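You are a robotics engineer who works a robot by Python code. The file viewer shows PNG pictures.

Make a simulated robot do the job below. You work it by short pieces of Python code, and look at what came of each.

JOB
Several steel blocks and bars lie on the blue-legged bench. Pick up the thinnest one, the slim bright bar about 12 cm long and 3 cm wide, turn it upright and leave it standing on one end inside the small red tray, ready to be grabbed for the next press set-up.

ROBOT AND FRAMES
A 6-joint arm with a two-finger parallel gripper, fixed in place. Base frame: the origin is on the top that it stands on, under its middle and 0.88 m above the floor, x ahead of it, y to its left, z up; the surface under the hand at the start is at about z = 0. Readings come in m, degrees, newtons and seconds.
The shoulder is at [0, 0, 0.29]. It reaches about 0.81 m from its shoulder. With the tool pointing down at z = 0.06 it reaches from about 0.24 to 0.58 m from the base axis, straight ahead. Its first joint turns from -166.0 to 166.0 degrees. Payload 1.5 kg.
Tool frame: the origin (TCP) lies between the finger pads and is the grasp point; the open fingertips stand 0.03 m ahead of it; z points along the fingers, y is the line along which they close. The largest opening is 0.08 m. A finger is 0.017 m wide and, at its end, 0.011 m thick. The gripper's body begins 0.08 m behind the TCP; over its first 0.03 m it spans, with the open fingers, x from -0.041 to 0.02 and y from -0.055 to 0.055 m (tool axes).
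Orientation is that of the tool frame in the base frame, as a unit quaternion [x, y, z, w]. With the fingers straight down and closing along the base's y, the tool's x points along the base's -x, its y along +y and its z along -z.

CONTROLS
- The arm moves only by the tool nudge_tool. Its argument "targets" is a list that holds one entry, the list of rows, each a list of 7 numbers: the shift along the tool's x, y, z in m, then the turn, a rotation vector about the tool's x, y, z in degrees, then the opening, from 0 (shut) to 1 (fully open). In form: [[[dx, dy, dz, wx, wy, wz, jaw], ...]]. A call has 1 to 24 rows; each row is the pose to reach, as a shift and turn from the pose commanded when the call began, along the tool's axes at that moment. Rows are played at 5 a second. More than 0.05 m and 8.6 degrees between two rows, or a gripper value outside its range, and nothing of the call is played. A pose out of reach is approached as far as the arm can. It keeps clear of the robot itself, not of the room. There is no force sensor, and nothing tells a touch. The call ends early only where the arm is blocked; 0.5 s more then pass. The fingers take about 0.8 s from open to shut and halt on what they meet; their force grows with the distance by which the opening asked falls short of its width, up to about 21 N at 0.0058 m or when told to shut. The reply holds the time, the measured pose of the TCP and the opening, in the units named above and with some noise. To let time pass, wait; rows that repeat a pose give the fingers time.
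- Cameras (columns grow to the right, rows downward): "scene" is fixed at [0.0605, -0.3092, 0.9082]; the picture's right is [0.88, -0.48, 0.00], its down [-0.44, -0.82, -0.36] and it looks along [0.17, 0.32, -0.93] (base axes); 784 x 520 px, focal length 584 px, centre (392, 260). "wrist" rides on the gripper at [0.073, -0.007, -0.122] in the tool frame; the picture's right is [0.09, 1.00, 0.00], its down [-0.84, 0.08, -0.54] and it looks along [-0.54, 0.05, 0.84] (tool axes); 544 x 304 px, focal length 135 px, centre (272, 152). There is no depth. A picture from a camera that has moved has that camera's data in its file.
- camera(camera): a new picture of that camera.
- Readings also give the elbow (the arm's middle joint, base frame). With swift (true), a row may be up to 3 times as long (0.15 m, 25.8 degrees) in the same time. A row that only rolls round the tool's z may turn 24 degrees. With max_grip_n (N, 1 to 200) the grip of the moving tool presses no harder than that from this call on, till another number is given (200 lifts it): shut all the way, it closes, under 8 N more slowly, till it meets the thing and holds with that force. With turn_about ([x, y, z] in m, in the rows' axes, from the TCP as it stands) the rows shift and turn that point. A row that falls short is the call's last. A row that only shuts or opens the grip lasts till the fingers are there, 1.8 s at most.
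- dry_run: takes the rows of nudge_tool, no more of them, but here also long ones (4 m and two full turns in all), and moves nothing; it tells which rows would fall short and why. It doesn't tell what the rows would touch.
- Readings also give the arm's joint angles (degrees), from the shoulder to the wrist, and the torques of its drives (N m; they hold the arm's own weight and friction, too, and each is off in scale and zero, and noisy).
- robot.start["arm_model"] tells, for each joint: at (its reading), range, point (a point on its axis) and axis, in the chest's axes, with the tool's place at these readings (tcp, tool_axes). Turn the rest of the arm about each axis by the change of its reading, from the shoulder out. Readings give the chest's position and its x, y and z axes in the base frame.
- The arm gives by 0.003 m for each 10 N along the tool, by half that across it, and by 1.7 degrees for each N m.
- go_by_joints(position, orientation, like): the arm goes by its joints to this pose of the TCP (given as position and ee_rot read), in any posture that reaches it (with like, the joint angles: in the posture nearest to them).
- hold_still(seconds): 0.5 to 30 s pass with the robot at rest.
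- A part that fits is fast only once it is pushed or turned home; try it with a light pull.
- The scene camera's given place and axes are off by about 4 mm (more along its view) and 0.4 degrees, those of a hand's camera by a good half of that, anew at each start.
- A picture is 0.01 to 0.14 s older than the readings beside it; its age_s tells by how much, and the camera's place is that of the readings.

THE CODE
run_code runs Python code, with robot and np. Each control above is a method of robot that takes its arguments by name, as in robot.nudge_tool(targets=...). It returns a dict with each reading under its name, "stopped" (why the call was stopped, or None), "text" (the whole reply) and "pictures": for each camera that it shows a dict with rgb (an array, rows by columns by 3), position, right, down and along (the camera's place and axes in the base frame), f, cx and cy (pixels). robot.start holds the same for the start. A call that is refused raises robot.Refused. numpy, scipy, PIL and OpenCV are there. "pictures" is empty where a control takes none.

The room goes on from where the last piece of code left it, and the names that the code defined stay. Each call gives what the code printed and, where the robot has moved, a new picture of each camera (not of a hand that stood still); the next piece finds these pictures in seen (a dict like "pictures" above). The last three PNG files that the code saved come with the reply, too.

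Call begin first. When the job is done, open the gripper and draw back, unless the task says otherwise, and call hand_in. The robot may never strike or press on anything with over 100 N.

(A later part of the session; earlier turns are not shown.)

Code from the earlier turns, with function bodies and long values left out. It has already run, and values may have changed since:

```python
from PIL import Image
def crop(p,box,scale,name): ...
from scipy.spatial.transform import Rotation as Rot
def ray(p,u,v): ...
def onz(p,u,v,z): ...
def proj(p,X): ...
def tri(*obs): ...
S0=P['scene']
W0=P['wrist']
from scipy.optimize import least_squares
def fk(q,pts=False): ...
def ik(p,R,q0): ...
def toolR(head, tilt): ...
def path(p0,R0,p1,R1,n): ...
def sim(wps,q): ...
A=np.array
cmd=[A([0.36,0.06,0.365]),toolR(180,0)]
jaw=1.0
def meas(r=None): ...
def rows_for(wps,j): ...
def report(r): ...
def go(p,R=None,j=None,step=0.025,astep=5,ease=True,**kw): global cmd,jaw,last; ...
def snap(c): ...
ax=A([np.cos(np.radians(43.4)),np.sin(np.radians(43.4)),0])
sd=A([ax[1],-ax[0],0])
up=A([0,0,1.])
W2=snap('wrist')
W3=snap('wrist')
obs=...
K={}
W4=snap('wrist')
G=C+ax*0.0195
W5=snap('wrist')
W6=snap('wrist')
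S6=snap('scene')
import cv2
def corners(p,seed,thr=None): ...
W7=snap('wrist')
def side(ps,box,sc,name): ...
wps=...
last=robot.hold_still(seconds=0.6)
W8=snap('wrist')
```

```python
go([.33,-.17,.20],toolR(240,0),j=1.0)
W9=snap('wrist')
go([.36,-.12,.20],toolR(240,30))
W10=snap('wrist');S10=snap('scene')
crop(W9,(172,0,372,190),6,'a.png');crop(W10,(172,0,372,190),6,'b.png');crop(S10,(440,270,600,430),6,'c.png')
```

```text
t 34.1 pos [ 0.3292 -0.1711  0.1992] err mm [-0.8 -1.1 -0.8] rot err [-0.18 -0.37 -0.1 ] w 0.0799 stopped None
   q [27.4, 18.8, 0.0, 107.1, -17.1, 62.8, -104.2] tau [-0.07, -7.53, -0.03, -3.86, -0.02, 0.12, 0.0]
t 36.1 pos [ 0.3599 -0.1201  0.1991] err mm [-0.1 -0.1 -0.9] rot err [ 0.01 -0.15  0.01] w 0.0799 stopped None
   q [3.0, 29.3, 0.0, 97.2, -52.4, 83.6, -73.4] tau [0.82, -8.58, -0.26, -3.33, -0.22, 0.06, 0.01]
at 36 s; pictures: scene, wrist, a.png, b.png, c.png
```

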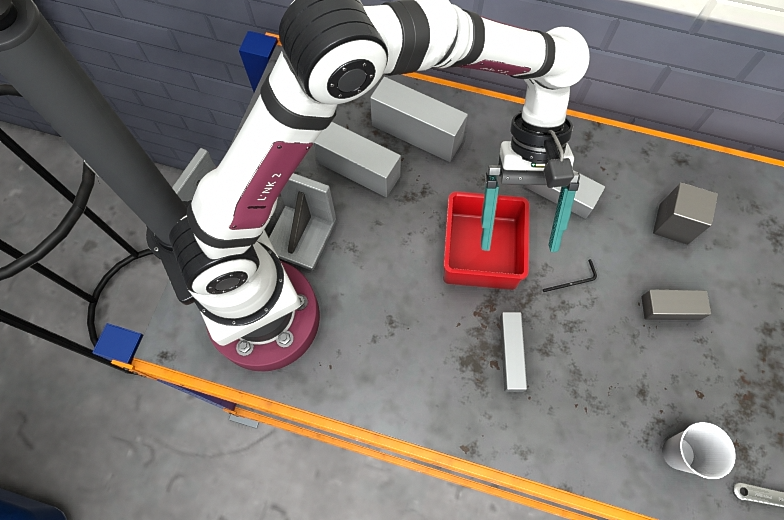

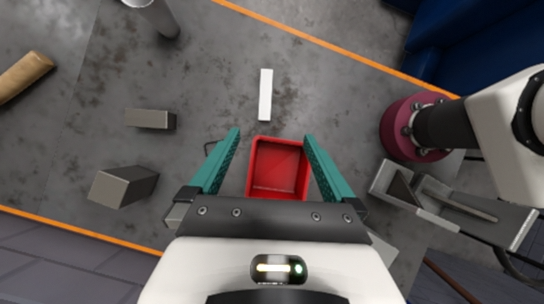

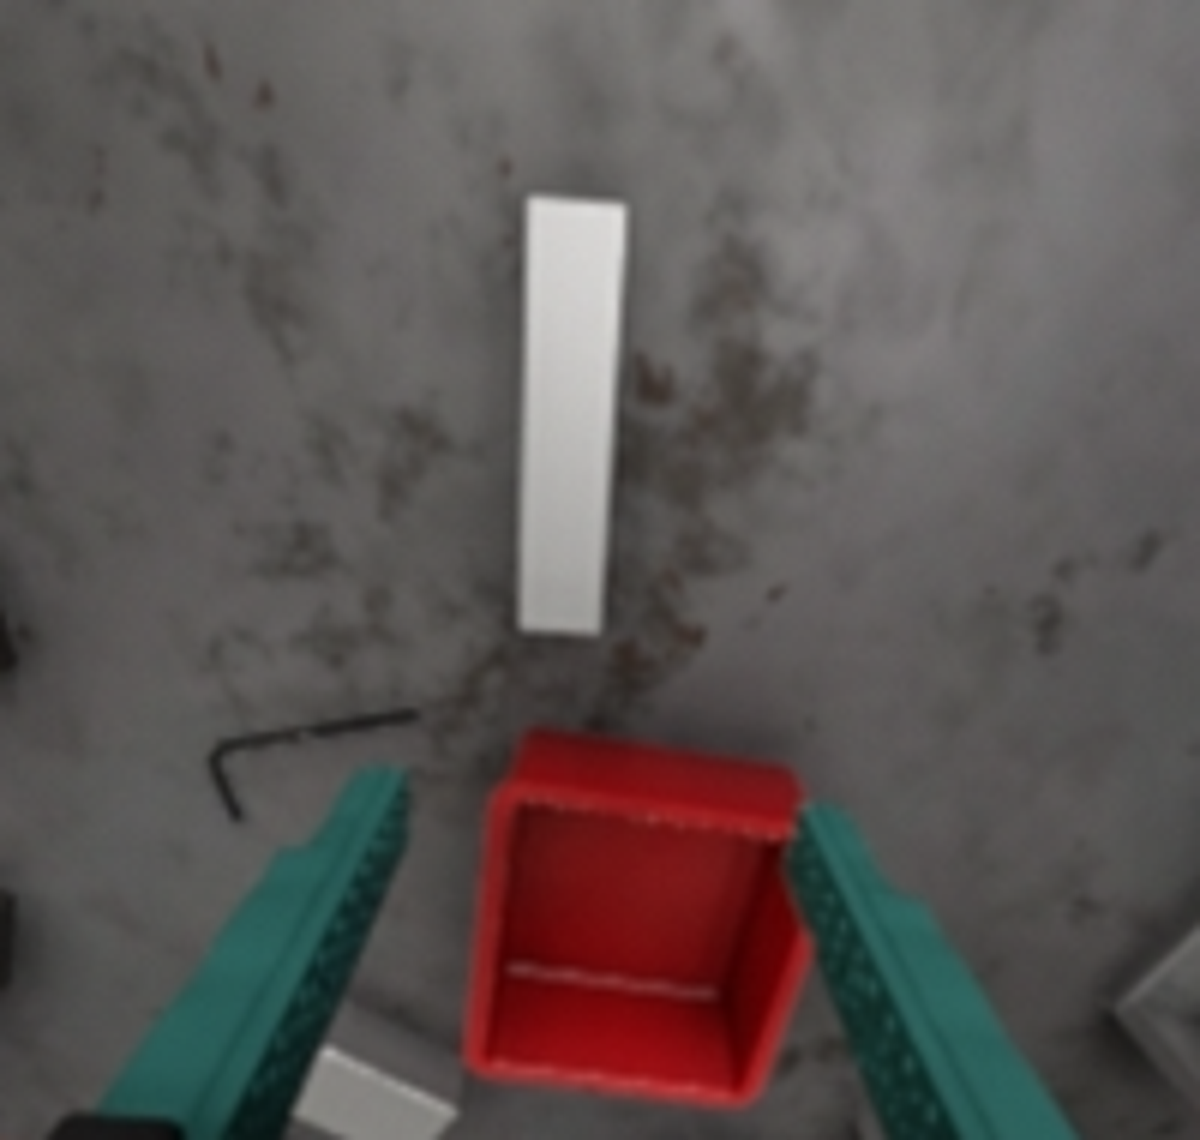

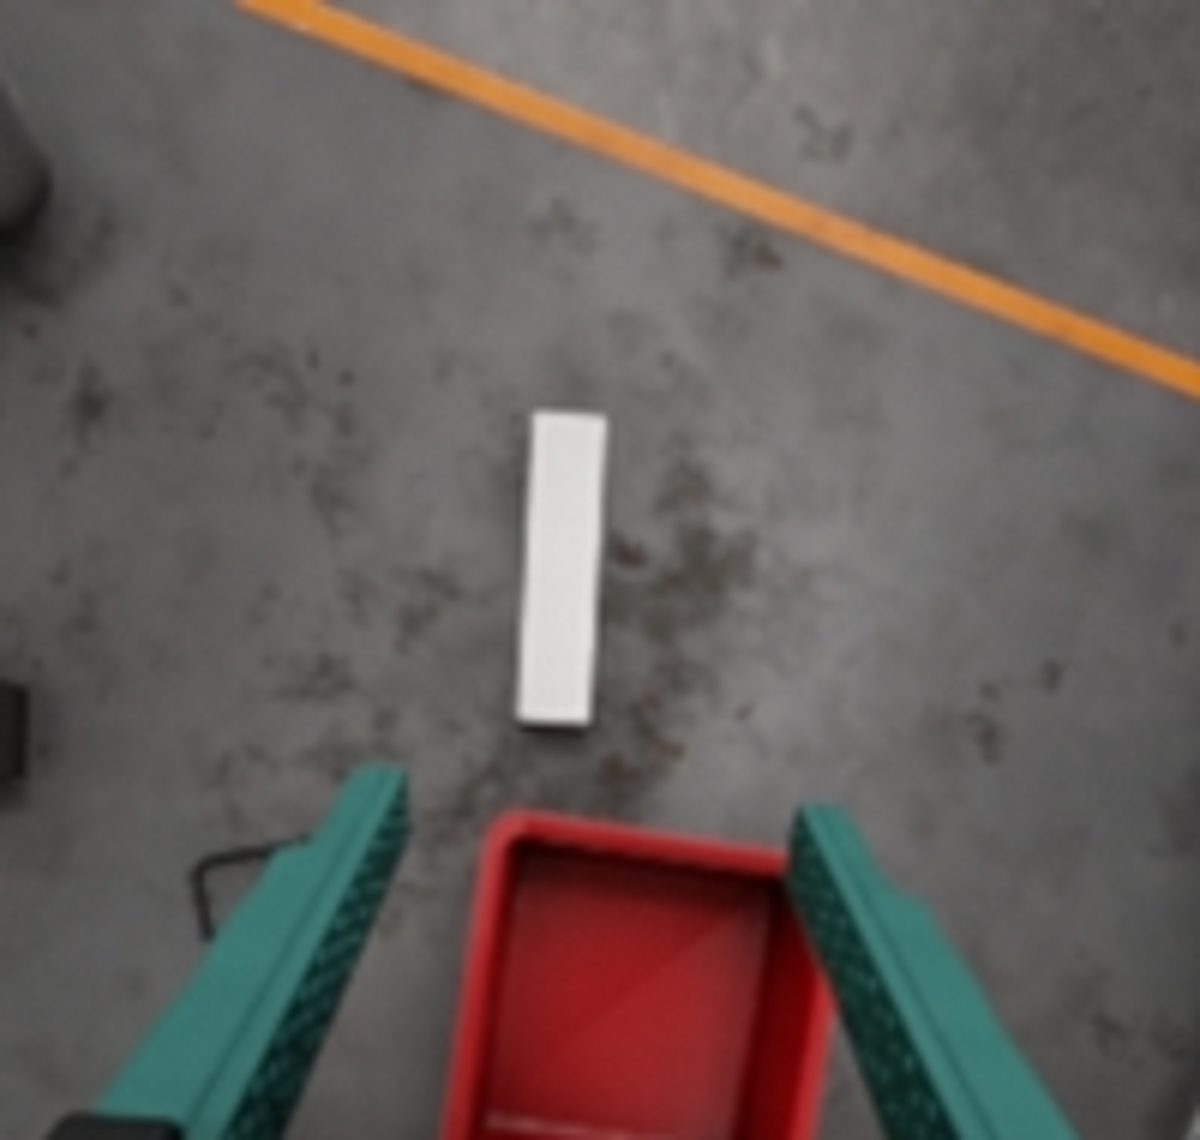

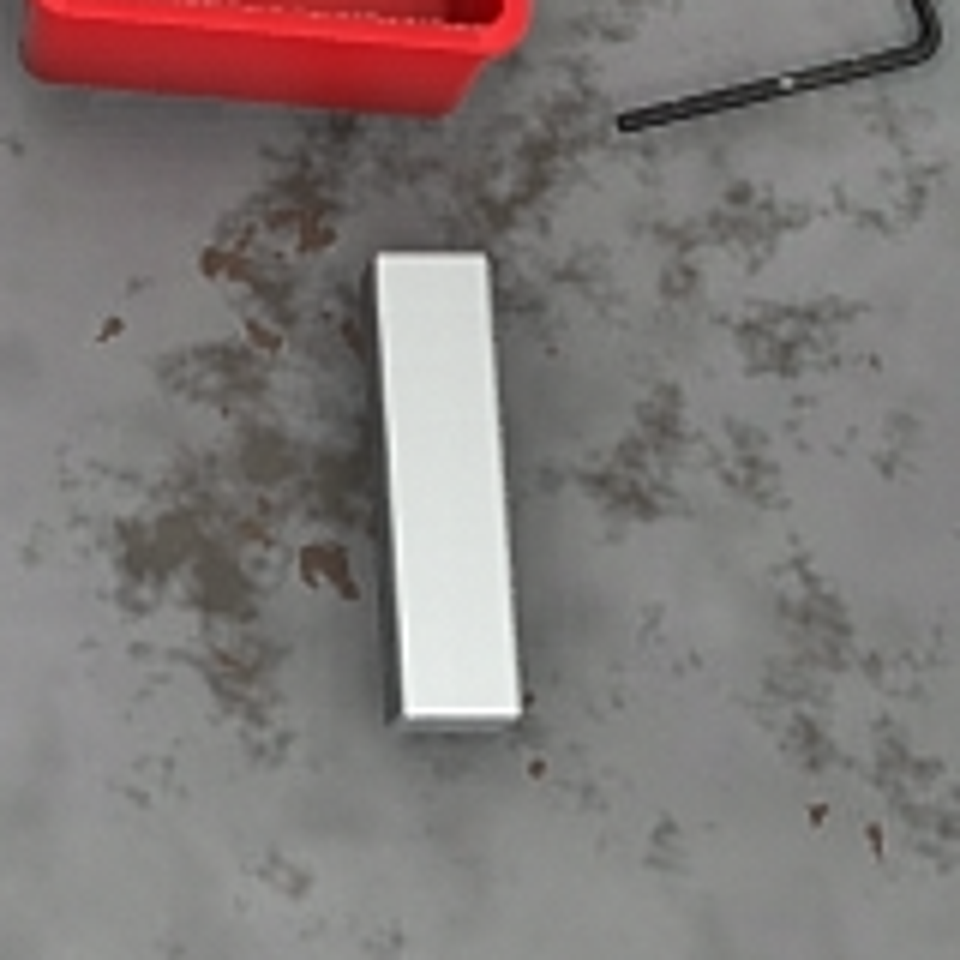

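```python
obs2={'nr':[(W9,172+601/6,637/6),(W10,172+590/6,725/6),(S10,440+377/6,270+253/6)],
'nl':[(W9,172+518/6,632/6),(W10,172+517/6,722/6),(S10,440+488/6,270+253/6)],
'fl':[(W9,172+528/6,195/6),(W10,172+534/6,410/6),(S10,440+521/6,270+716/6)],
'fr':[(W9,172+628/6,203/6),(W10,172+608/6,415/6),(S10,440+403/6,270+717/6)]}
obs2['nr'].append((W8,232+(1010-640)/8,70+37/8));obs2['nl'].append((W8,232+(866-640)/8,70+5/8))
K2={}
for k,o in obs2.items():
    X,e=tri(*o);K2[k]=X;print(k,X,e)
c=sum(K2.values())/4;d=(K2['nr']+K2['nl']-K2['fl']-K2['fr'])/2
print(c,np.linalg.norm(d),np.degrees(np.arctan2(d[1],d[0])),np.linalg.norm(K2['nr']-K2['nl']),np.linalg.norm(K2['fr']-K2['fl']))
for z in (.02,.025,.03):
    cc=np.array([onz(S10,*obs2[k][2][1:],z) for k in ('nr','nl','fl','fr')]);print(z,cc.mean(0),np.linalg.norm(cc-np.roll(cc,1,0),axis=1), (proj(S10,[*cc[3][:2],0])-[440,270])*6)
def jacz(q,X):
    out=[]
    T,Rt=fk(q);loc=Rt.T@(X-T)
    for i in range(7):
        q2=np.array(q,float);q2[i]+=.01;T2,R2=fk(q2);out.append((T2+R2@loc-X)[2]/np.radians(.01))
    return A(out)
q=[25.1,50.8,0,114.7,-76.8,65.9,-34];print(jacz(q,A([.179,-.2795,.032])))
q=[21.9,38.7,0,111,-66.9,73.5,-51.4];T,Rt=fk(q);print(jacz(q,T+Rt@A([0,0,.025])))
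d=np.abs(S10['rgb'].astype(int)-S0['rgb'].astype(int)).max(2);Image.fromarray(np.clip(d*3,0,255).astype(np.uint8)).save('a.png')
```

```text
nr [ 0.3319 -0.1706  0.0257] [array([0.1, 0.2]), array([ 0.4, -0.2]), array([-0.5,  0.2]), array([-1.2, -0.1])]
nl [ 0.3579 -0.1842  0.0245] [array([0.2, 0.2]), array([-0. , -0.2]), array([-0.4,  0.2]), array([-0.7, -0.1])]
fl [ 0.3008 -0.2884  0.022 ] [array([-0.2,  0.2]), array([-0.2, -0.2]), array([-0.4,  0. ])]
fr [ 0.2755 -0.275   0.0215] [array([0.2, 0.1]), array([-0.1, -0. ]), array([0.1, 0.1])]
[ 0.3165 -0.2296  0.0234] 0.11880939681128502 61.41909751630611 0.02932508236597274 0.02862345615427793
0.02 [ 0.3181 -0.2292  0.02  ] [0.1203 0.0292 0.1201 0.0296] [388.5906 728.8942]
0.025 [ 0.3167 -0.2297  0.025 ] [0.1196 0.029  0.1194 0.0294] [384.9831 731.8592]
0.03 [ 0.3152 -0.2301  0.03  ] [0.119  0.0288 0.1187 0.0292] [381.3735 734.8259]
[-0.0002 -0.2809 -0.0002 -0.0294 -0.0446  0.1361 -0.0009]
[-0.0003 -0.305  -0.0003 -0.094  -0.0813  0.0946 -0.0003]
at 36 s; pictures: a.png
```

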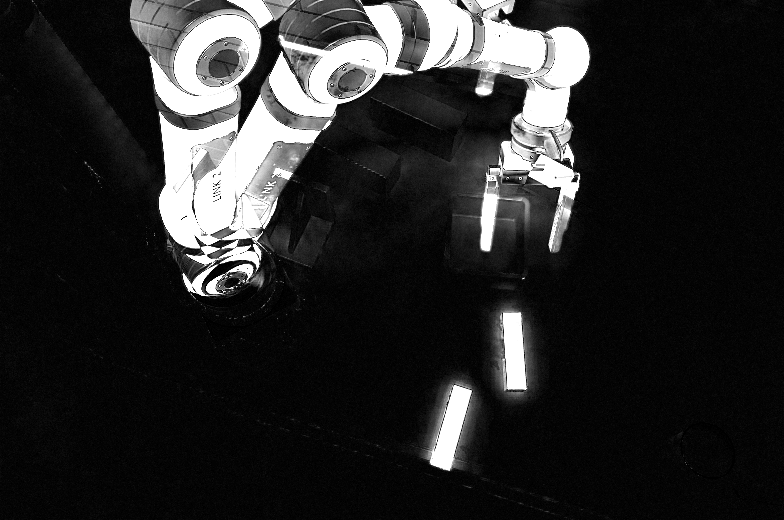

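```python
H=61.4
ax=A([np.cos(np.radians(H)),np.sin(np.radians(H)),0]); sd=A([ax[1],-ax[0],0])
C=A([.3167,-.2297,0]); G=C-ax*0.020
wps=[(cmd[0],cmd[1]),(A([.32,-.21,.18]),toolR(200,0)),(A([.31,-.23,.17]),toolR(130,0)),(A([.30,-.25,.16]),toolR(H,0)),(G-ax*.03+up*.09,toolR(H,50))]
B=A([.36,-.26,0])
sim(wps+[(G+up*.027,toolR(H,50)),(B+up*.07-ax*.03,toolR(H,5)),(B+up*.08+ax*.015,toolR(H,-40)),(B+up*.1,toolR(H,0)),(A([.365,-.06,.2]),toolR(H,0)),(A([.365,-.06,.1]),toolR(H,0))],last['joint angles'])
for p,R in wps[1:]:
    go(p,R,astep=6)
    if last['stopped']: break
W11=snap('wrist')
crop(W11,(172,30,372,190),7,'a.png')
for k in K2: print(k,(proj(W11,K2[k])-[172,30])*7)
```

```text
[ 0.32 -0.21  0.18] [ 33.3  22.9   0.  105.4 -16.3  60.5 -69.5] 0.0 elbow [ 0.1206 -0.0791  0.5548] wrist [ 0.3201 -0.21    0.405 ]
[ 0.31 -0.23  0.17] [ 36.6  24.4   0.  105.3 -15.7  58.8  -2.3] 0.0 elbow [ 0.1216 -0.0902  0.5508] wrist [ 0.31  -0.23   0.395]
[ 0.3  -0.25  0.16] [ 39.8  26.2   0.  104.8 -15.3  57.2  63.5] 0.0 elbow [ 0.1224 -0.102   0.546 ] wrist [ 0.3    -0.2499  0.385 ]
[ 0.293 -0.274  0.09 ] [63.7 57.2  0.  82.  11.6 93.9  4.9] 0.0 elbow [ 0.1191 -0.2407  0.4271] wrist [ 0.2103 -0.4249  0.2346]
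[ 0.307 -0.247  0.027] [60.6 64.3  0.  83.6 19.3 84.   4.3] 0.0 elbow [ 0.1392 -0.2469  0.393 ] wrist [ 0.2246 -0.3986  0.1716]
[ 0.346 -0.286  0.07 ] [42.1 46.3  0.  90.  -7.  52.6 57.7] 0.0 elbow [ 0.1764 -0.1592  0.4757] wrist [ 0.3362 -0.3035  0.2941]
[ 0.367 -0.247  0.08 ] [ 15.4  51.7   0.   89.6 -65.8  70.  115.9] 0.0 elbow [ 0.245  -0.0673  0.4523] wrist [ 0.4363 -0.1198  0.2523]
[ 0.36 -0.26  0.1 ] [ 35.8  41.2   0.   92.3 -14.4  54.2  68.4] 0.0 elbow [ 0.1785 -0.1289  0.496 ] wrist [ 0.36   -0.2599  0.325 ]
[ 0.365 -0.06   0.2  ] [  9.3  18.8   0.  107.  -17.2  63.5  92.1] 0.0 elbow [ 0.1234 -0.0203  0.5644] wrist [ 0.365  -0.0599  0.425 ]
[ 0.365 -0.06   0.1  ] [  9.3  30.8   0.  112.8 -11.   42.3  98.3] 0.0 elbow [ 0.1769 -0.029   0.5324] wrist [ 0.3649 -0.0599  0.325 ]
t 38.8 pos [ 0.3198 -0.2107  0.1804] err mm [-0.2 -0.7  0.4] rot err [-0.21 -0.15  0.04] w 0.0799 stopped None
   q [33.4, 22.7, 0.0, 105.5, -16.3, 60.3, -69.7] tau [0.01, -8.03, -0.56, -3.23, -0.04, -0.08, 0.05]
t 42.4 pos [ 0.3087 -0.2301  0.1682] err mm [-1.3 -0.1 -1.8] rot err [-0.1   0.05 -0.31] w 0.0799 stopped None
   q [36.5, 24.5, 0.0, 105.4, -15.8, 58.6, -1.8] tau [0.08, -8.15, -0.63, -3.64, -0.05, 0.09, 0.0]
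t 45.9 pos [ 0.3007 -0.251   0.16  ] err mm [ 0.7 -1.   0. ] rot err [ 0.35  0.08 -0.06] w 0.0799 stopped None
   q [39.9, 26.4, 0.0, 104.6, -15.1, 57.5, 63.3] tau [-0.07, -7.8, -0.33, -3.53, 0.03, -0.04, 0.02]
t 48.4 pos [ 0.293  -0.2748  0.0896] err mm [ 0.2 -1.2 -0.4] rot err [ 0.03 -0.13  0.18] w 0.0799 stopped None
   q [63.7, 57.5, 0.0, 81.8, 11.6, 94.1, 4.6] tau [0.51, -10.79, -0.31, -2.44, 0.53, 0.66, -0.01]
nr [645.4193 482.078 ]
nl [763.0096 495.2003]
fl [737.346  968.9473]
fr [603.2493 961.1168]
at 48 s; pictures: scene, wrist, a.png
```

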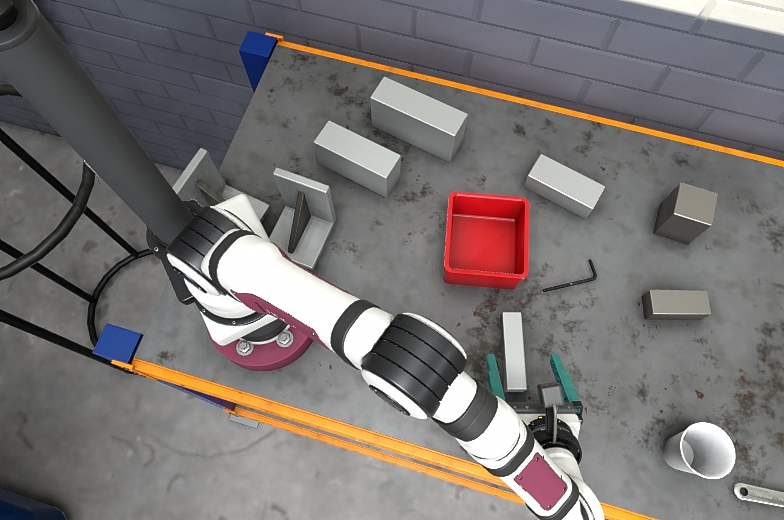

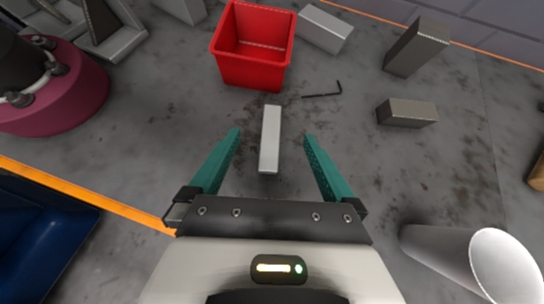

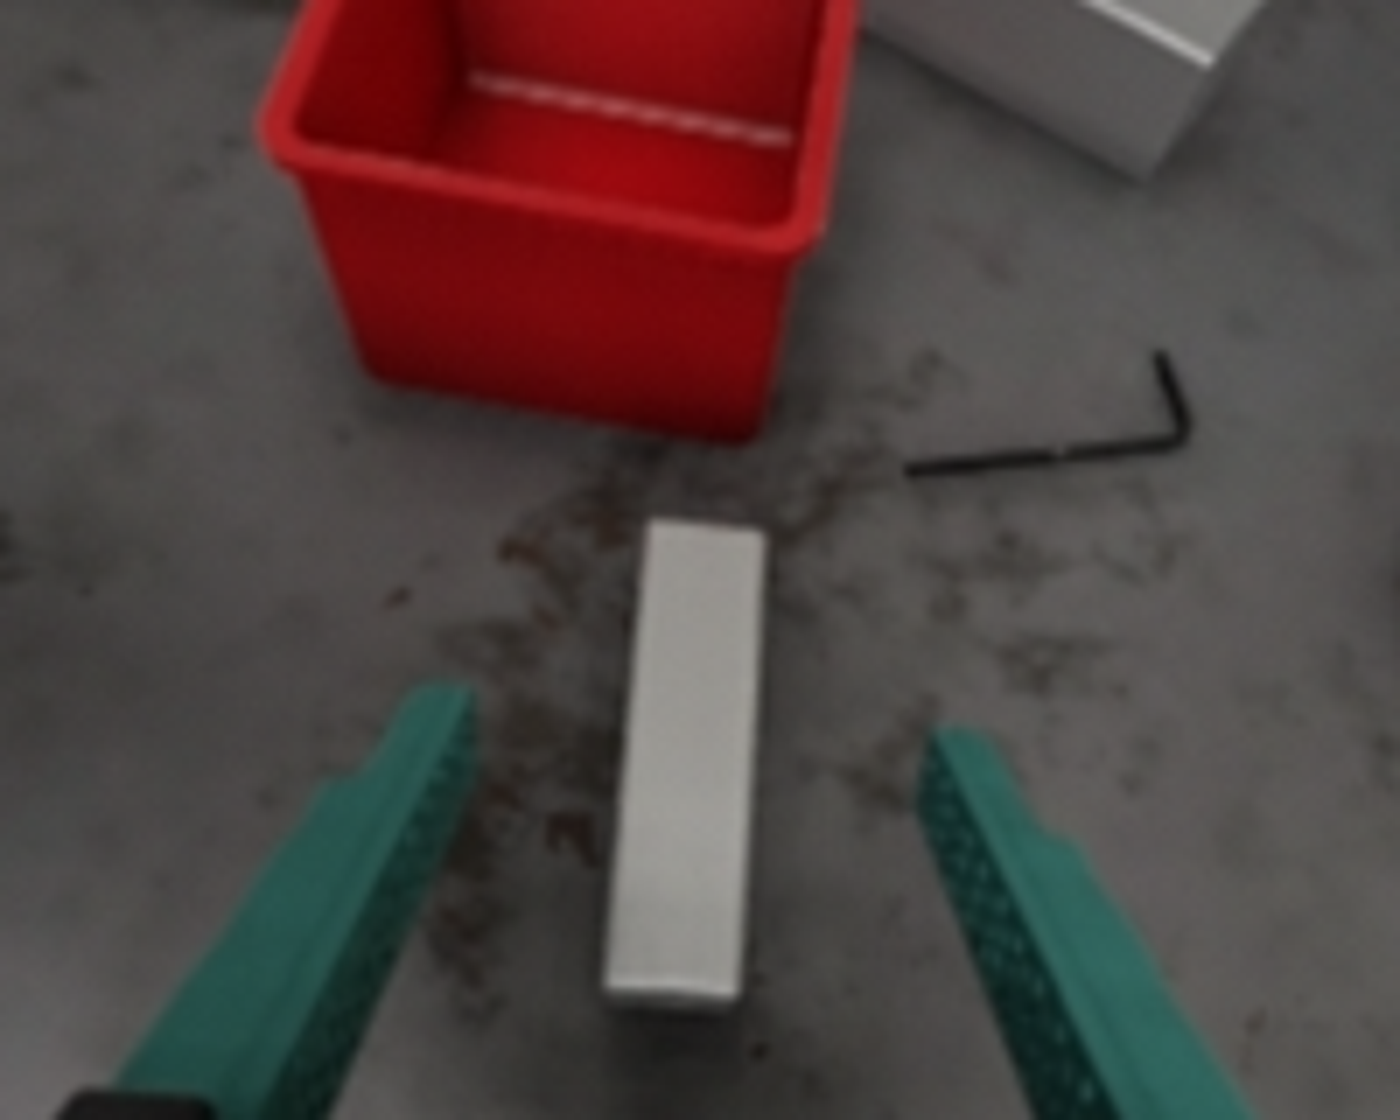

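```python
OB={}
for k in obs: OB['a'+k]=list(obs[k])
for k in obs2: OB['b'+k]=list(obs2[k])
for W,o,pp in ((W4,(172,30),dict(nr=(769,1078),nl=(599,1068),fl=(656,433),fr=(799,446))),(W5,(192,60),dict(nr=(641,858),nl=(455,848),fl=(516,202),fr=(663,217)))):
    for k,(u,v) in pp.items(): OB['a'+k].append((W,o[0]+u/7,o[1]+v/7))
for k,(u,v) in dict(nr=(650,518),nl=(767,531),fl=(739,996),fr=(605,989)).items(): OB['b'+k].append((W11,172+u/7,30+v/7))
w9=lambda u,v:(W9,172+u/6,v/6);w10=lambda u,v:(W10,172+u/6,v/6);w11=lambda u,v:(W11,172+u/7,30+v/7);s10=lambda u,v:(S10,440+u/6,270+v/6)
OB['k1']=[(S0,420+617/5,130+803/5),w9(418,714),w11(907,471)]
OB['k2']=[(S0,420+848/5,130+648/5),w9(239,820),w11(1159,352),(W0,633/3,386/3)]
OB['r1']=[s10(328,567),w9(652,383),w10(626,551),w11(570,833)]
OB['r2']=[s10(537,768),w9(505,168),w11(760,1050)]
OB['r3']=[s10(110,328),w9(776,594),w10(744,712),w11(398,597)]
OB['r4']=[(S0,390+522/7,360+622/7),(W2,222+630/7,668/7),(W3,172+603/7,30+542/7),(W4,172+568/7,30+658/7),(W5,192+422/7,60+436/7),w10(762,255)]
OB['r5']=[s10(819,814),w9(265,95),w10(346,377)]
OB['r6']=[s10(876,838),w9(212,62),w10(313,357)]
def corr(p,e):
    M=np.c_[p['right'],p['down'],p['along']];M2=M@Rot.from_rotvec(e[3:6]).as_matrix()
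    q=dict(p);q.update(position=p['position']+M@e[:3],right=M2[:,0],down=M2[:,1],along=M2[:,2]);return q
def BA(OB,k1=False):
    names=list(OB);X0=np.concatenate([tri(*OB[n])[0] for n in names])
    def f(x):
        r=[]
        for i,n in enumerate(names):
            X=x[13+3*i:16+3*i]
            for p,u,v in OB[n]:
                sc=p['f']>300;pc=corr(p,x[6:12] if sc else x[:6])
                r+=list((proj(pc,X)-[u,v])/0.4)
            if n[0]=='r': r.append((X[2]-x[12])/.0003)
        r+=list(x[:3]/.0025)+list(x[3:6]/np.radians(.3))+list(x[6:9]/.005)+list(x[9:12]/np.radians(.4))+[x[12]/.003]
        return A(r)
    r=least_squares(f,np.r_[np.zeros(13),X0],loss='soft_l1');x=r.x
    print('rms',np.sqrt(np.mean(r.fun**2))*.4,'wrist',x[:3],np.degrees(x[3:6]),'scene',x[6:9],np.degrees(x[9:12]),'bench',x[12])
    return x[:6],x[6:12],{n:x[13+3*i:16+3*i] for i,n in enumerate(names)}
EW,ES,XX=BA(OB)
for n in XX: print(n,XX[n],[np.round(proj(corr(p,ES if p['f']>300 else EW),XX[n])-[u,v],1).tolist() for p,u,v in OB[n]])
for a in 'ab':
    c=sum(XX[a+k] for k in K)/4;d=(XX[a+'nr']+XX[a+'nl']-XX[a+'fl']-XX[a+'fr'])/2
    print(c,np.linalg.norm(d),np.degrees(np.arctan2(d[1],d[0])),np.linalg.norm(XX[a+'nr']-XX[a+'nl']),np.linalg.norm(XX[a+'fr']-XX[a+'fl']))
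p,R=meas()
for X in ([.0085,.04,.03],[.0085,-.04,.03]): print(X,(proj(corr(W11,EW),p+R@A(X))-[172,30])*7)
```

```text
rms 0.2883650285542522 wrist [-0.0011 -0.0009 -0.0064] [0.1123 0.2133 0.0609] scene [ 0.0008 -0.0002 -0.0011] [-0.3179 -0.0388  0.0663] bench -0.002076782161555534
anr [ 0.2063 -0.2349  0.023 ] [[0.2, 0.9], [-0.0, -0.1], [-0.1, -0.3], [-0.9, 0.3], [-0.0, -0.2], [0.0, -0.4], [0.1, 0.1]]
anl [ 0.2259 -0.2552  0.023 ] [[0.5, 0.7], [0.0, -0.0], [-0.1, -0.2], [0.0, -0.2], [-0.2, -0.3], [-0.1, 0.0]]
afl [ 0.1393 -0.3368  0.0226] [[0.2, 0.5], [0.3, 0.4], [0.0, -0.4], [-0.1, 0.0], [-0.2, -0.9], [-0.4, 0.2]]
afr [ 0.1198 -0.3169  0.0221] [[0.3, 0.5], [0.1, 0.1], [0.2, -0.2], [0.1, -0.0], [-0.0, -0.7], [-0.4, 0.1]]
bnr [ 0.3308 -0.1743  0.0231] [[-0.2, -0.2], [0.1, -0.4], [-0.3, -0.3], [-1.1, -0.2], [-0.2, -0.1]]
bnl [ 0.3571 -0.188   0.0217] [[0.1, -0.2], [-0.2, -0.3], [-0.1, -0.4], [-0.6, -0.2], [-0.4, -0.2]]
bfl [ 0.2986 -0.2934  0.0222] [[-0.0, 0.2], [-0.1, -0.2], [-0.1, 0.2], [-0.0, -0.0]]
bfr [ 0.2728 -0.2798  0.0217] [[0.3, 0.2], [-0.1, -0.1], [0.1, 0.2], [0.1, -0.1]]
k1 [ 0.4158 -0.1721 -0.0006] [[-0.1, 0.1], [-0.3, 0.1], [-0.1, -0.0]]
k2 [ 0.5123 -0.164   0.0016] [[-0.1, 0.1], [-0.0, 0.0], [0.0, -0.1], [0.1, 0.3]]
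r1 [ 0.2822 -0.2367 -0.0021] [[0.1, -0.0], [0.3, 0.3], [0.4, -0.1], [0.5, 0.2]]
r2 [ 0.3017 -0.3058 -0.0021] [[-0.0, 0.0], [0.2, 0.3], [0.2, 0.4]]
r3 [ 0.2653 -0.1547 -0.0021] [[0.2, -0.1], [0.1, 0.0], [0.1, -0.3], [-0.1, -0.1]]
r4 [ 0.1763 -0.3224 -0.0021] [[0.2, 0.2], [-0.0, 0.2], [0.4, 0.4], [-0.3, -0.7], [0.1, 0.1], [0.9, 0.0]]
r5 [ 0.3583 -0.3496 -0.0021] [[-0.0, 0.1], [0.0, 0.2], [-0.0, -0.3]]
r6 [ 0.3676 -0.3616 -0.002 ] [[0.1, 0.2], [0.2, 0.1], [-0.1, 0.1]]
[ 0.1728 -0.286   0.0227] 0.11912535168795706 43.37222835389985 0.028161147179765922 0.02787303470228597
[ 0.3148 -0.2339  0.0222] 0.12044722590987669 61.08818755845117 0.029758746988166017 0.029116116540730395
[0.0085, 0.04, 0.03] [930.4546 722.4702]
[0.0085, -0.04, 0.03] [478.0747 684.6615]
at 48 s; pictures: none, as the robot has not moved
```

```python
H=61.1
ax=A([np.cos(np.radians(H)),np.sin(np.radians(H)),0]); sd=A([ax[1],-ax[0],0])
C=A([.3148,-.2339,0]); G=C-ax*0.017
go(G+up*.05,toolR(H,50),j=.65,step=.012)
go(G+up*.034,step=.006)
go(G+up*.0265,step=.003)
last=robot.hold_still(seconds=0.5);report(last)
W12=snap('wrist');S12=snap('scene')
crop(W12,(192,60,352,220),7,'a.png');crop(S12,(440,270,600,430),6,'b.png')
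for k in K2: print(k,(proj(corr(W12,EW),XX['b'+k])-[192,60])*7)
```

```text
t 50.0 pos [ 0.3062 -0.2505  0.0473] err mm [-0.4 -1.7 -2.7] rot err [ 0.16 -0.06  0.08] w 0.0519 stopped None
   q [61.0, 61.2, 0.0, 84.9, 18.2, 85.8, 4.7] tau [-0.1, -10.78, -0.13, -2.36, 0.45, 0.64, -0.03]
t 51.0 pos [ 0.3058 -0.249   0.0337] err mm [-0.8 -0.2 -0.3] rot err [ 0.07 -0.11  0.04] w 0.0519 stopped None
   q [60.9, 63.5, 0.0, 83.9, 19.0, 84.6, 4.3] tau [0.21, -10.66, -0.43, -2.43, 0.44, 0.6, -0.03]
t 52.1 pos [ 0.3055 -0.2492  0.0252] err mm [-1.1 -0.4 -1.3] rot err [ 0.16 -0.18 -0.08] w 0.052 stopped None
   q [61.0, 64.7, 0.0, 83.2, 19.3, 84.2, 4.1] tau [0.7, -9.23, -0.46, -2.55, 0.07, 0.16, -0.05]
t 52.6 pos [ 0.3054 -0.2492  0.0252] err mm [-1.2 -0.4 -1.3] rot err [ 0.11 -0.09 -0.05] w 0.0521 stopped None
   q [61.0, 64.7, 0.0, 83.2, 19.3, 84.2, 4.1] tau [0.51, -9.82, -0.15, -2.04, 0.18, 0.21, -0.05]
nr [497.8878 213.3898]
nl [659.4158 231.4793]
fl [638.273  910.2764]
fr [437.0451 902.0537]
at 53 s; pictures: scene, wrist, a.png, b.png
```

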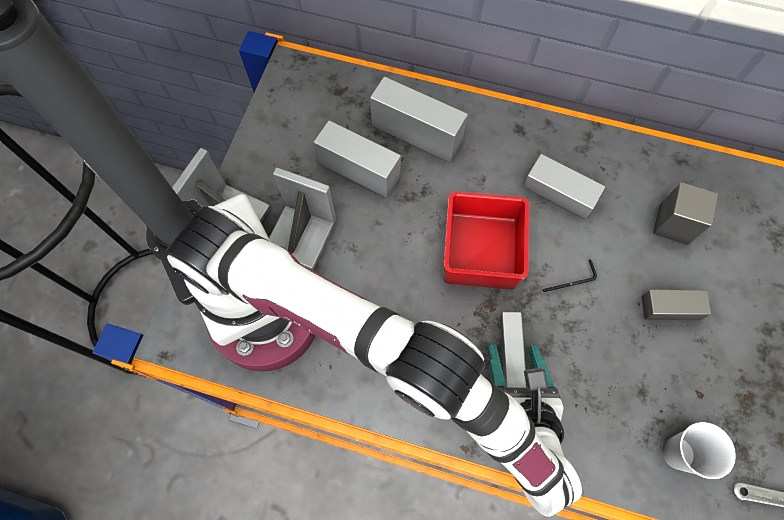

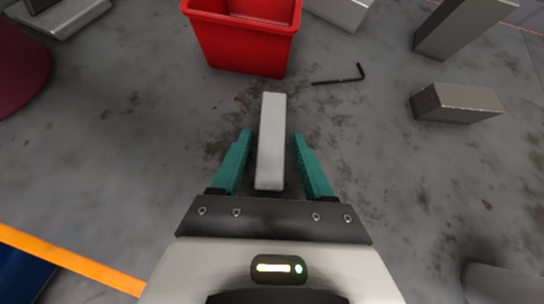

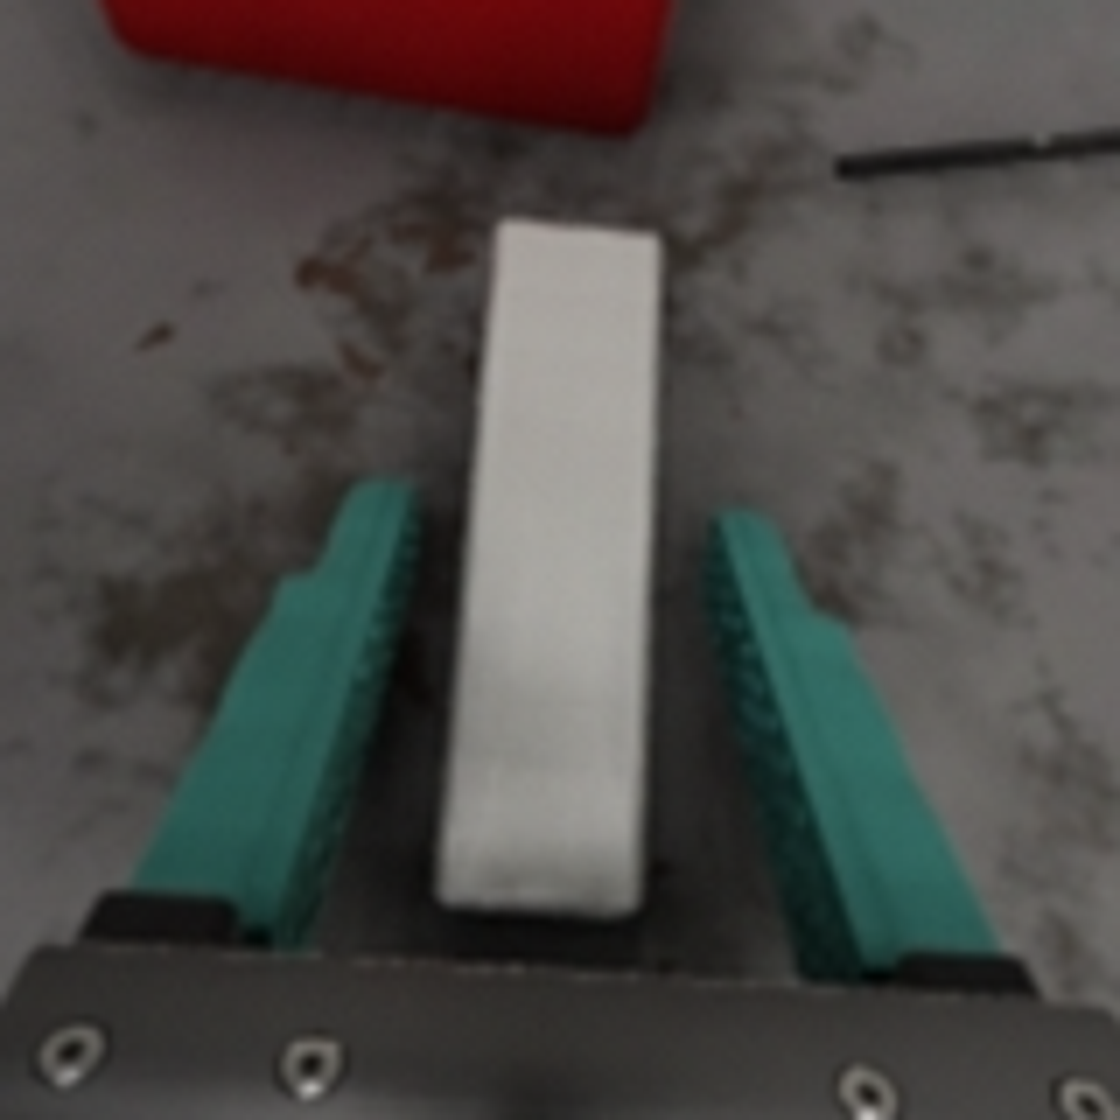

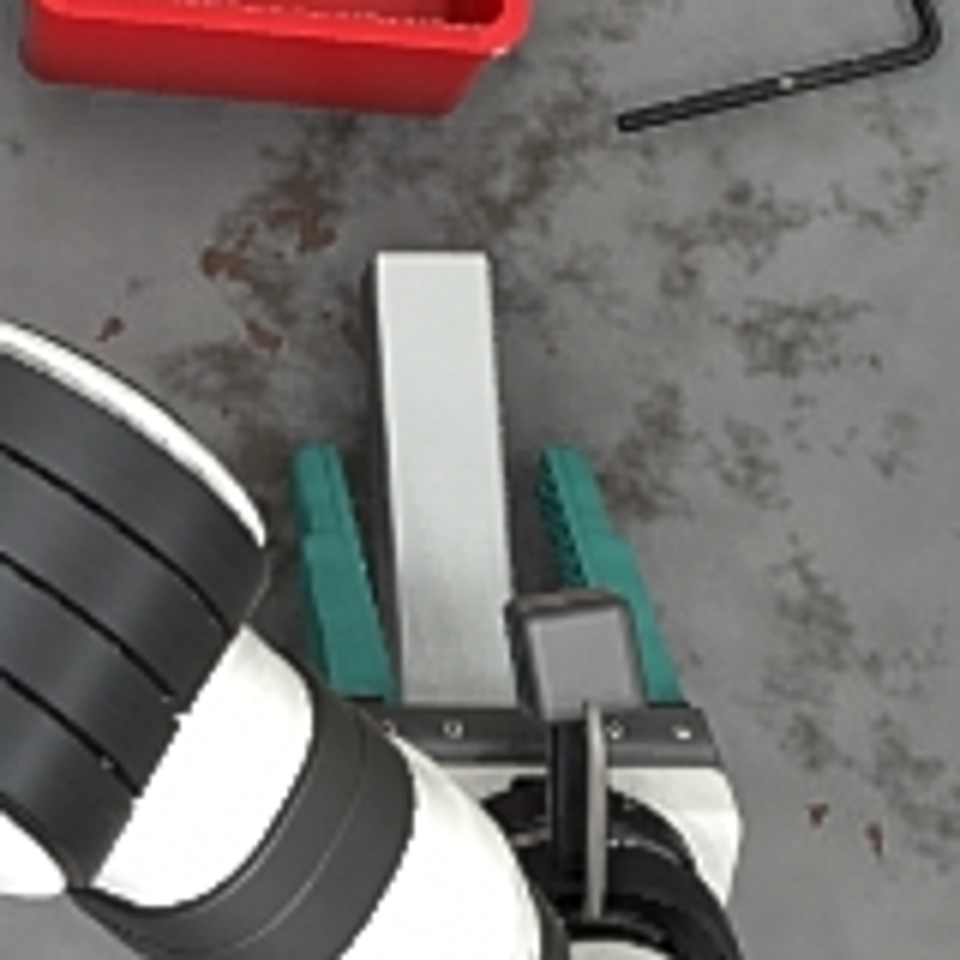

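```python
from scipy.ndimage import map_coordinates,gaussian_filter1d
def ends(p,exp=(92.5,190.),win=7):
    g=np.asarray(p['rgb']).astype(float).mean(2);out=[]
    for v0 in exp:
        u0=274.6+(v0-92)*(269-274.6)/(190-92)
        vs=np.arange(v0-win,v0+win,.1);us=np.arange(-7,7.1,1)
        pr=np.mean([map_coordinates(g,[vs+du*.08-.5,np.full_like(vs,u0+du-.5)],order=3) for du in us],0)
        d=np.abs(np.gradient(gaussian_filter1d(pr,3)));out.append(round(vs[np.argmax(d[3:-3])+3],1))
    return out
go(G+up*.0275,step=.003)
go(cmd[0],j=.45)
go(cmd[0],j=0.0)
last=robot.hold_still(seconds=0.6);report(last)
pg,Rg=meas();WG=snap('wrist');print('ends',ends(WG))
go(cmd[0]+up*.006,step=.002);print('ends',ends(snap('wrist')))
last=robot.hold_still(seconds=4);report(last)
W13=snap('wrist');print('ends',ends(W13))
side([WG,W13],(232,70,312,200),8,'a.png')
```

```text
t 53.0 pos [ 0.3057 -0.2491  0.026 ] err mm [-0.9 -0.3 -1.5] rot err [ 0.03  0.04 -0.08] w 0.0521 stopped None
   q [61.0, 64.5, 0.0, 83.4, 19.3, 84.1, 4.1] tau [0.26, -11.03, -0.19, -2.01, 0.38, 0.6, 0.0]
t 53.8 pos [ 0.3058 -0.2491  0.0259] err mm [-0.8 -0.3 -1.6] rot err [ 0.03  0.04 -0.08] w 0.036 stopped None
   q [60.9, 64.5, 0.0, 83.4, 19.3, 84.1, 4.1] tau [0.42, -10.58, -0.48, -2.39, 0.36, 0.7, -0.05]
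t 54.6 pos [ 0.3057 -0.249   0.0259] err mm [-0.9 -0.2 -1.6] rot err [ 0.03  0.04 -0.08] w 0.0301 stopped None
   q [60.9, 64.5, 0.0, 83.4, 19.3, 84.1, 4.2] tau [0.32, -10.42, -0.41, -2.35, 0.38, 0.69, -0.01]
t 55.2 pos [ 0.3057 -0.249   0.0259] err mm [-0.9 -0.2 -1.6] rot err [ 0.03  0.04 -0.08] w 0.0301 stopped None
   q [60.9, 64.5, 0.0, 83.3, 19.3, 84.1, 4.2] tau [0.47, -10.46, -0.32, -2.64, 0.36, 0.72, -0.03]
ends [np.float64(92.9), np.float64(190.4)]
t 56.5 pos [ 0.3063 -0.2489  0.0316] err mm [-0.3 -0.1 -1.9] rot err [-0.05 -0.01 -0.12] w 0.0301 stopped None
   q [60.8, 63.6, 0.0, 83.9, 19.2, 84.2, 4.5] tau [0.36, -12.93, -0.4, -2.89, 1.0, 1.84, -0.05]
ends [np.float64(92.8), np.float64(190.5)]
t 60.5 pos [ 0.306  -0.2498  0.0335] err mm [-0.6 -1.   0. ] rot err [-0.05 -0.01 -0.12] w 0.0301 stopped None
   q [60.9, 63.4, 0.0, 83.9, 19.0, 84.4, 4.5] tau [0.25, -12.84, -0.5, -2.75, 0.96, 1.83, -0.01]
ends [np.float64(92.8), np.float64(190.5)]
at 60 s; pictures: scene, wrist, a.png
```

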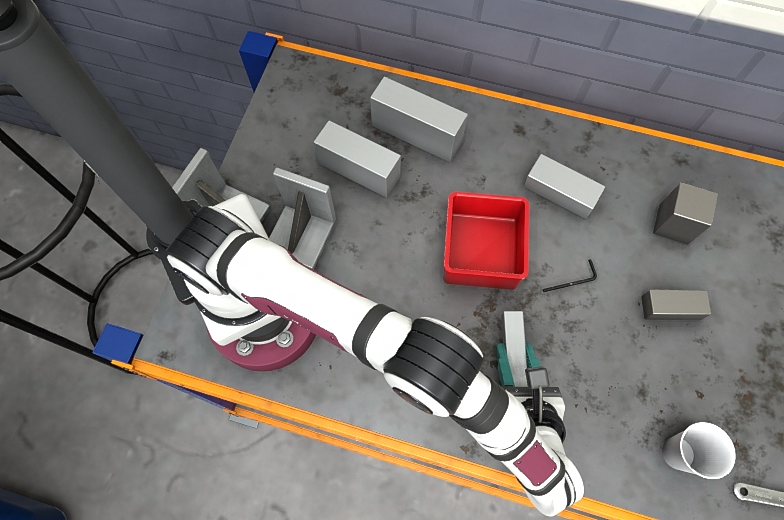

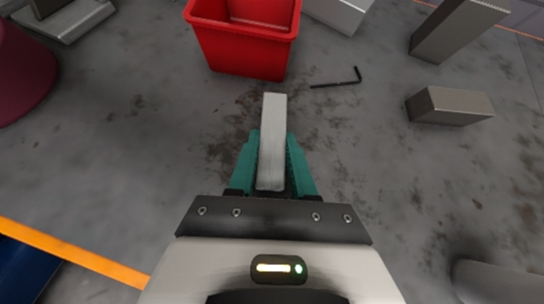

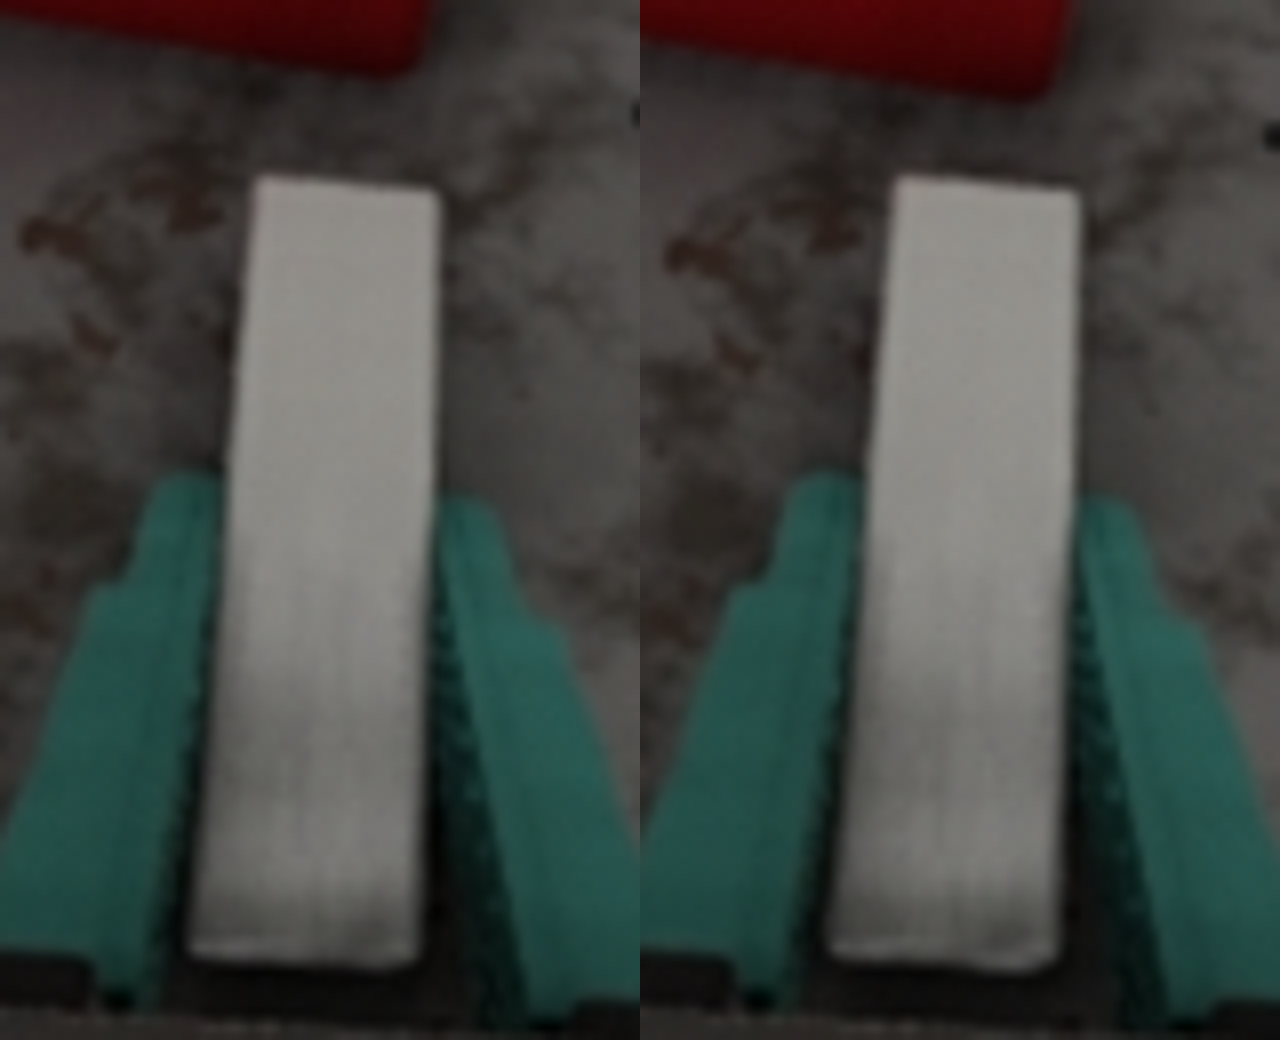

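```python
Cb=A([.3148,-.2339,.0118])
Et=Rg.T@(Cb+ax*.06-up*.0125-pg)   # low edge of the far end, in the tool frame
Ct=Rg.T@(Cb-pg); At=Rg.T@(-ax); Nt=Rg.T@up
print(Et,Ct,At,Nt)
B=A([.365,-.25,0]); E=B-ax*.0125+up*.005
ref=[92.8,190.5]
def check(tag=''):
    global Wl
    Wl=snap('wrist');e=ends(Wl,ref);p,R=meas()
    ok=abs(e[0]-ref[0])<1.0 and abs(e[1]-ref[1])<1.0 and last['gripper_width']>.028 and not last['stopped']
    print(tag,'ends',[float(x) for x in e],'edge z',round((p+R@Et)[2],4),'OK' if ok else 'CHECK');return ok
def pivot(t0,t1,astep=1.5):
    global cmd,last
    n=int(np.ceil(abs(t1-t0)/astep))+1
    ts=np.linspace(0,1,n+1)[1:];ts=0.5*ts+0.25*(1-np.cos(np.pi*ts))
    w=[(E-toolR(H,t0+(t1-t0)*t)@Et,toolR(H,t0+(t1-t0)*t)) for t in ts]
    last=robot.nudge_tool(targets=[rows_for(w,jaw)]);cmd=list(w[-1]);report(last)
p1=E-cmd[1]@Et;p0=cmd[0].copy();ok=True
for t in (.5,1):
    go(p0+(p1-p0)*t,step=.005);ok=check('shift')
    if not ok: break
tilt=50
while ok and tilt>20:
    pivot(tilt,tilt-10);tilt-=10;ok=check(f'tilt {tilt}')
side([WG,Wl],(232,70,312,200),8,'a.png')
```

```text
[0.0295 0.0006 0.0766] [0.0005 0.0007 0.0226] [-0.6427  0.0014 -0.7662] [ 0.7662 -0.0009 -0.6427]
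t 62.9 pos [ 0.3135 -0.2908  0.0324] err mm [-0.3 -2.1 -0.2] rot err [-0.15  0.06 -0.01] w 0.0301 stopped None
   q [62.5, 69.0, 0.0, 70.0, 12.9, 93.1, 6.1] tau [0.49, -13.7, -0.35, -3.1, 1.25, 1.78, 0.0]
shift ends [92.8, 190.4] edge z 0.0056 OK
t 65.4 pos [ 0.321  -0.3295  0.0298] err mm [ 0.1 -0.9 -1.8] rot err [-0.24  0.   -0.05] w 0.0301 stopped None
   q [63.6, 76.9, 0.0, 52.1, 6.5, 104.1, 7.1] tau [0.27, -15.19, -0.12, -3.9, 1.4, 1.79, 0.01]
shift ends [92.9, 190.5] edge z 0.0029 OK
t 67.3 pos [ 0.3238 -0.3234  0.0431] err mm [ 0.1  0.1 -1.6] rot err [-0.25 -0.21 -0.06] w 0.0301 stopped None
   q [60.7, 66.8, 0.0, 65.0, 8.4, 89.1, 14.6] tau [0.42, -14.41, -0.2, -4.19, 1.05, 1.61, 0.0]
tilt 40 ends [92.9, 190.4] edge z 0.0033 OK
t 69.4 pos [ 0.3272 -0.3163  0.0554] err mm [-0.4  0.2 -1.2] rot err [ 0.17  0.09 -0.07] w 0.0301 stopped None
   q [56.7, 58.7, 0.0, 74.5, 7.6, 76.8, 23.9] tau [0.51, -13.91, -0.23, -4.22, 0.94, 1.07, -0.02]
tilt 30 ends [92.9, 188.0] edge z 0.004 CHECK
at 69 s; pictures: scene, wrist, a.png
```

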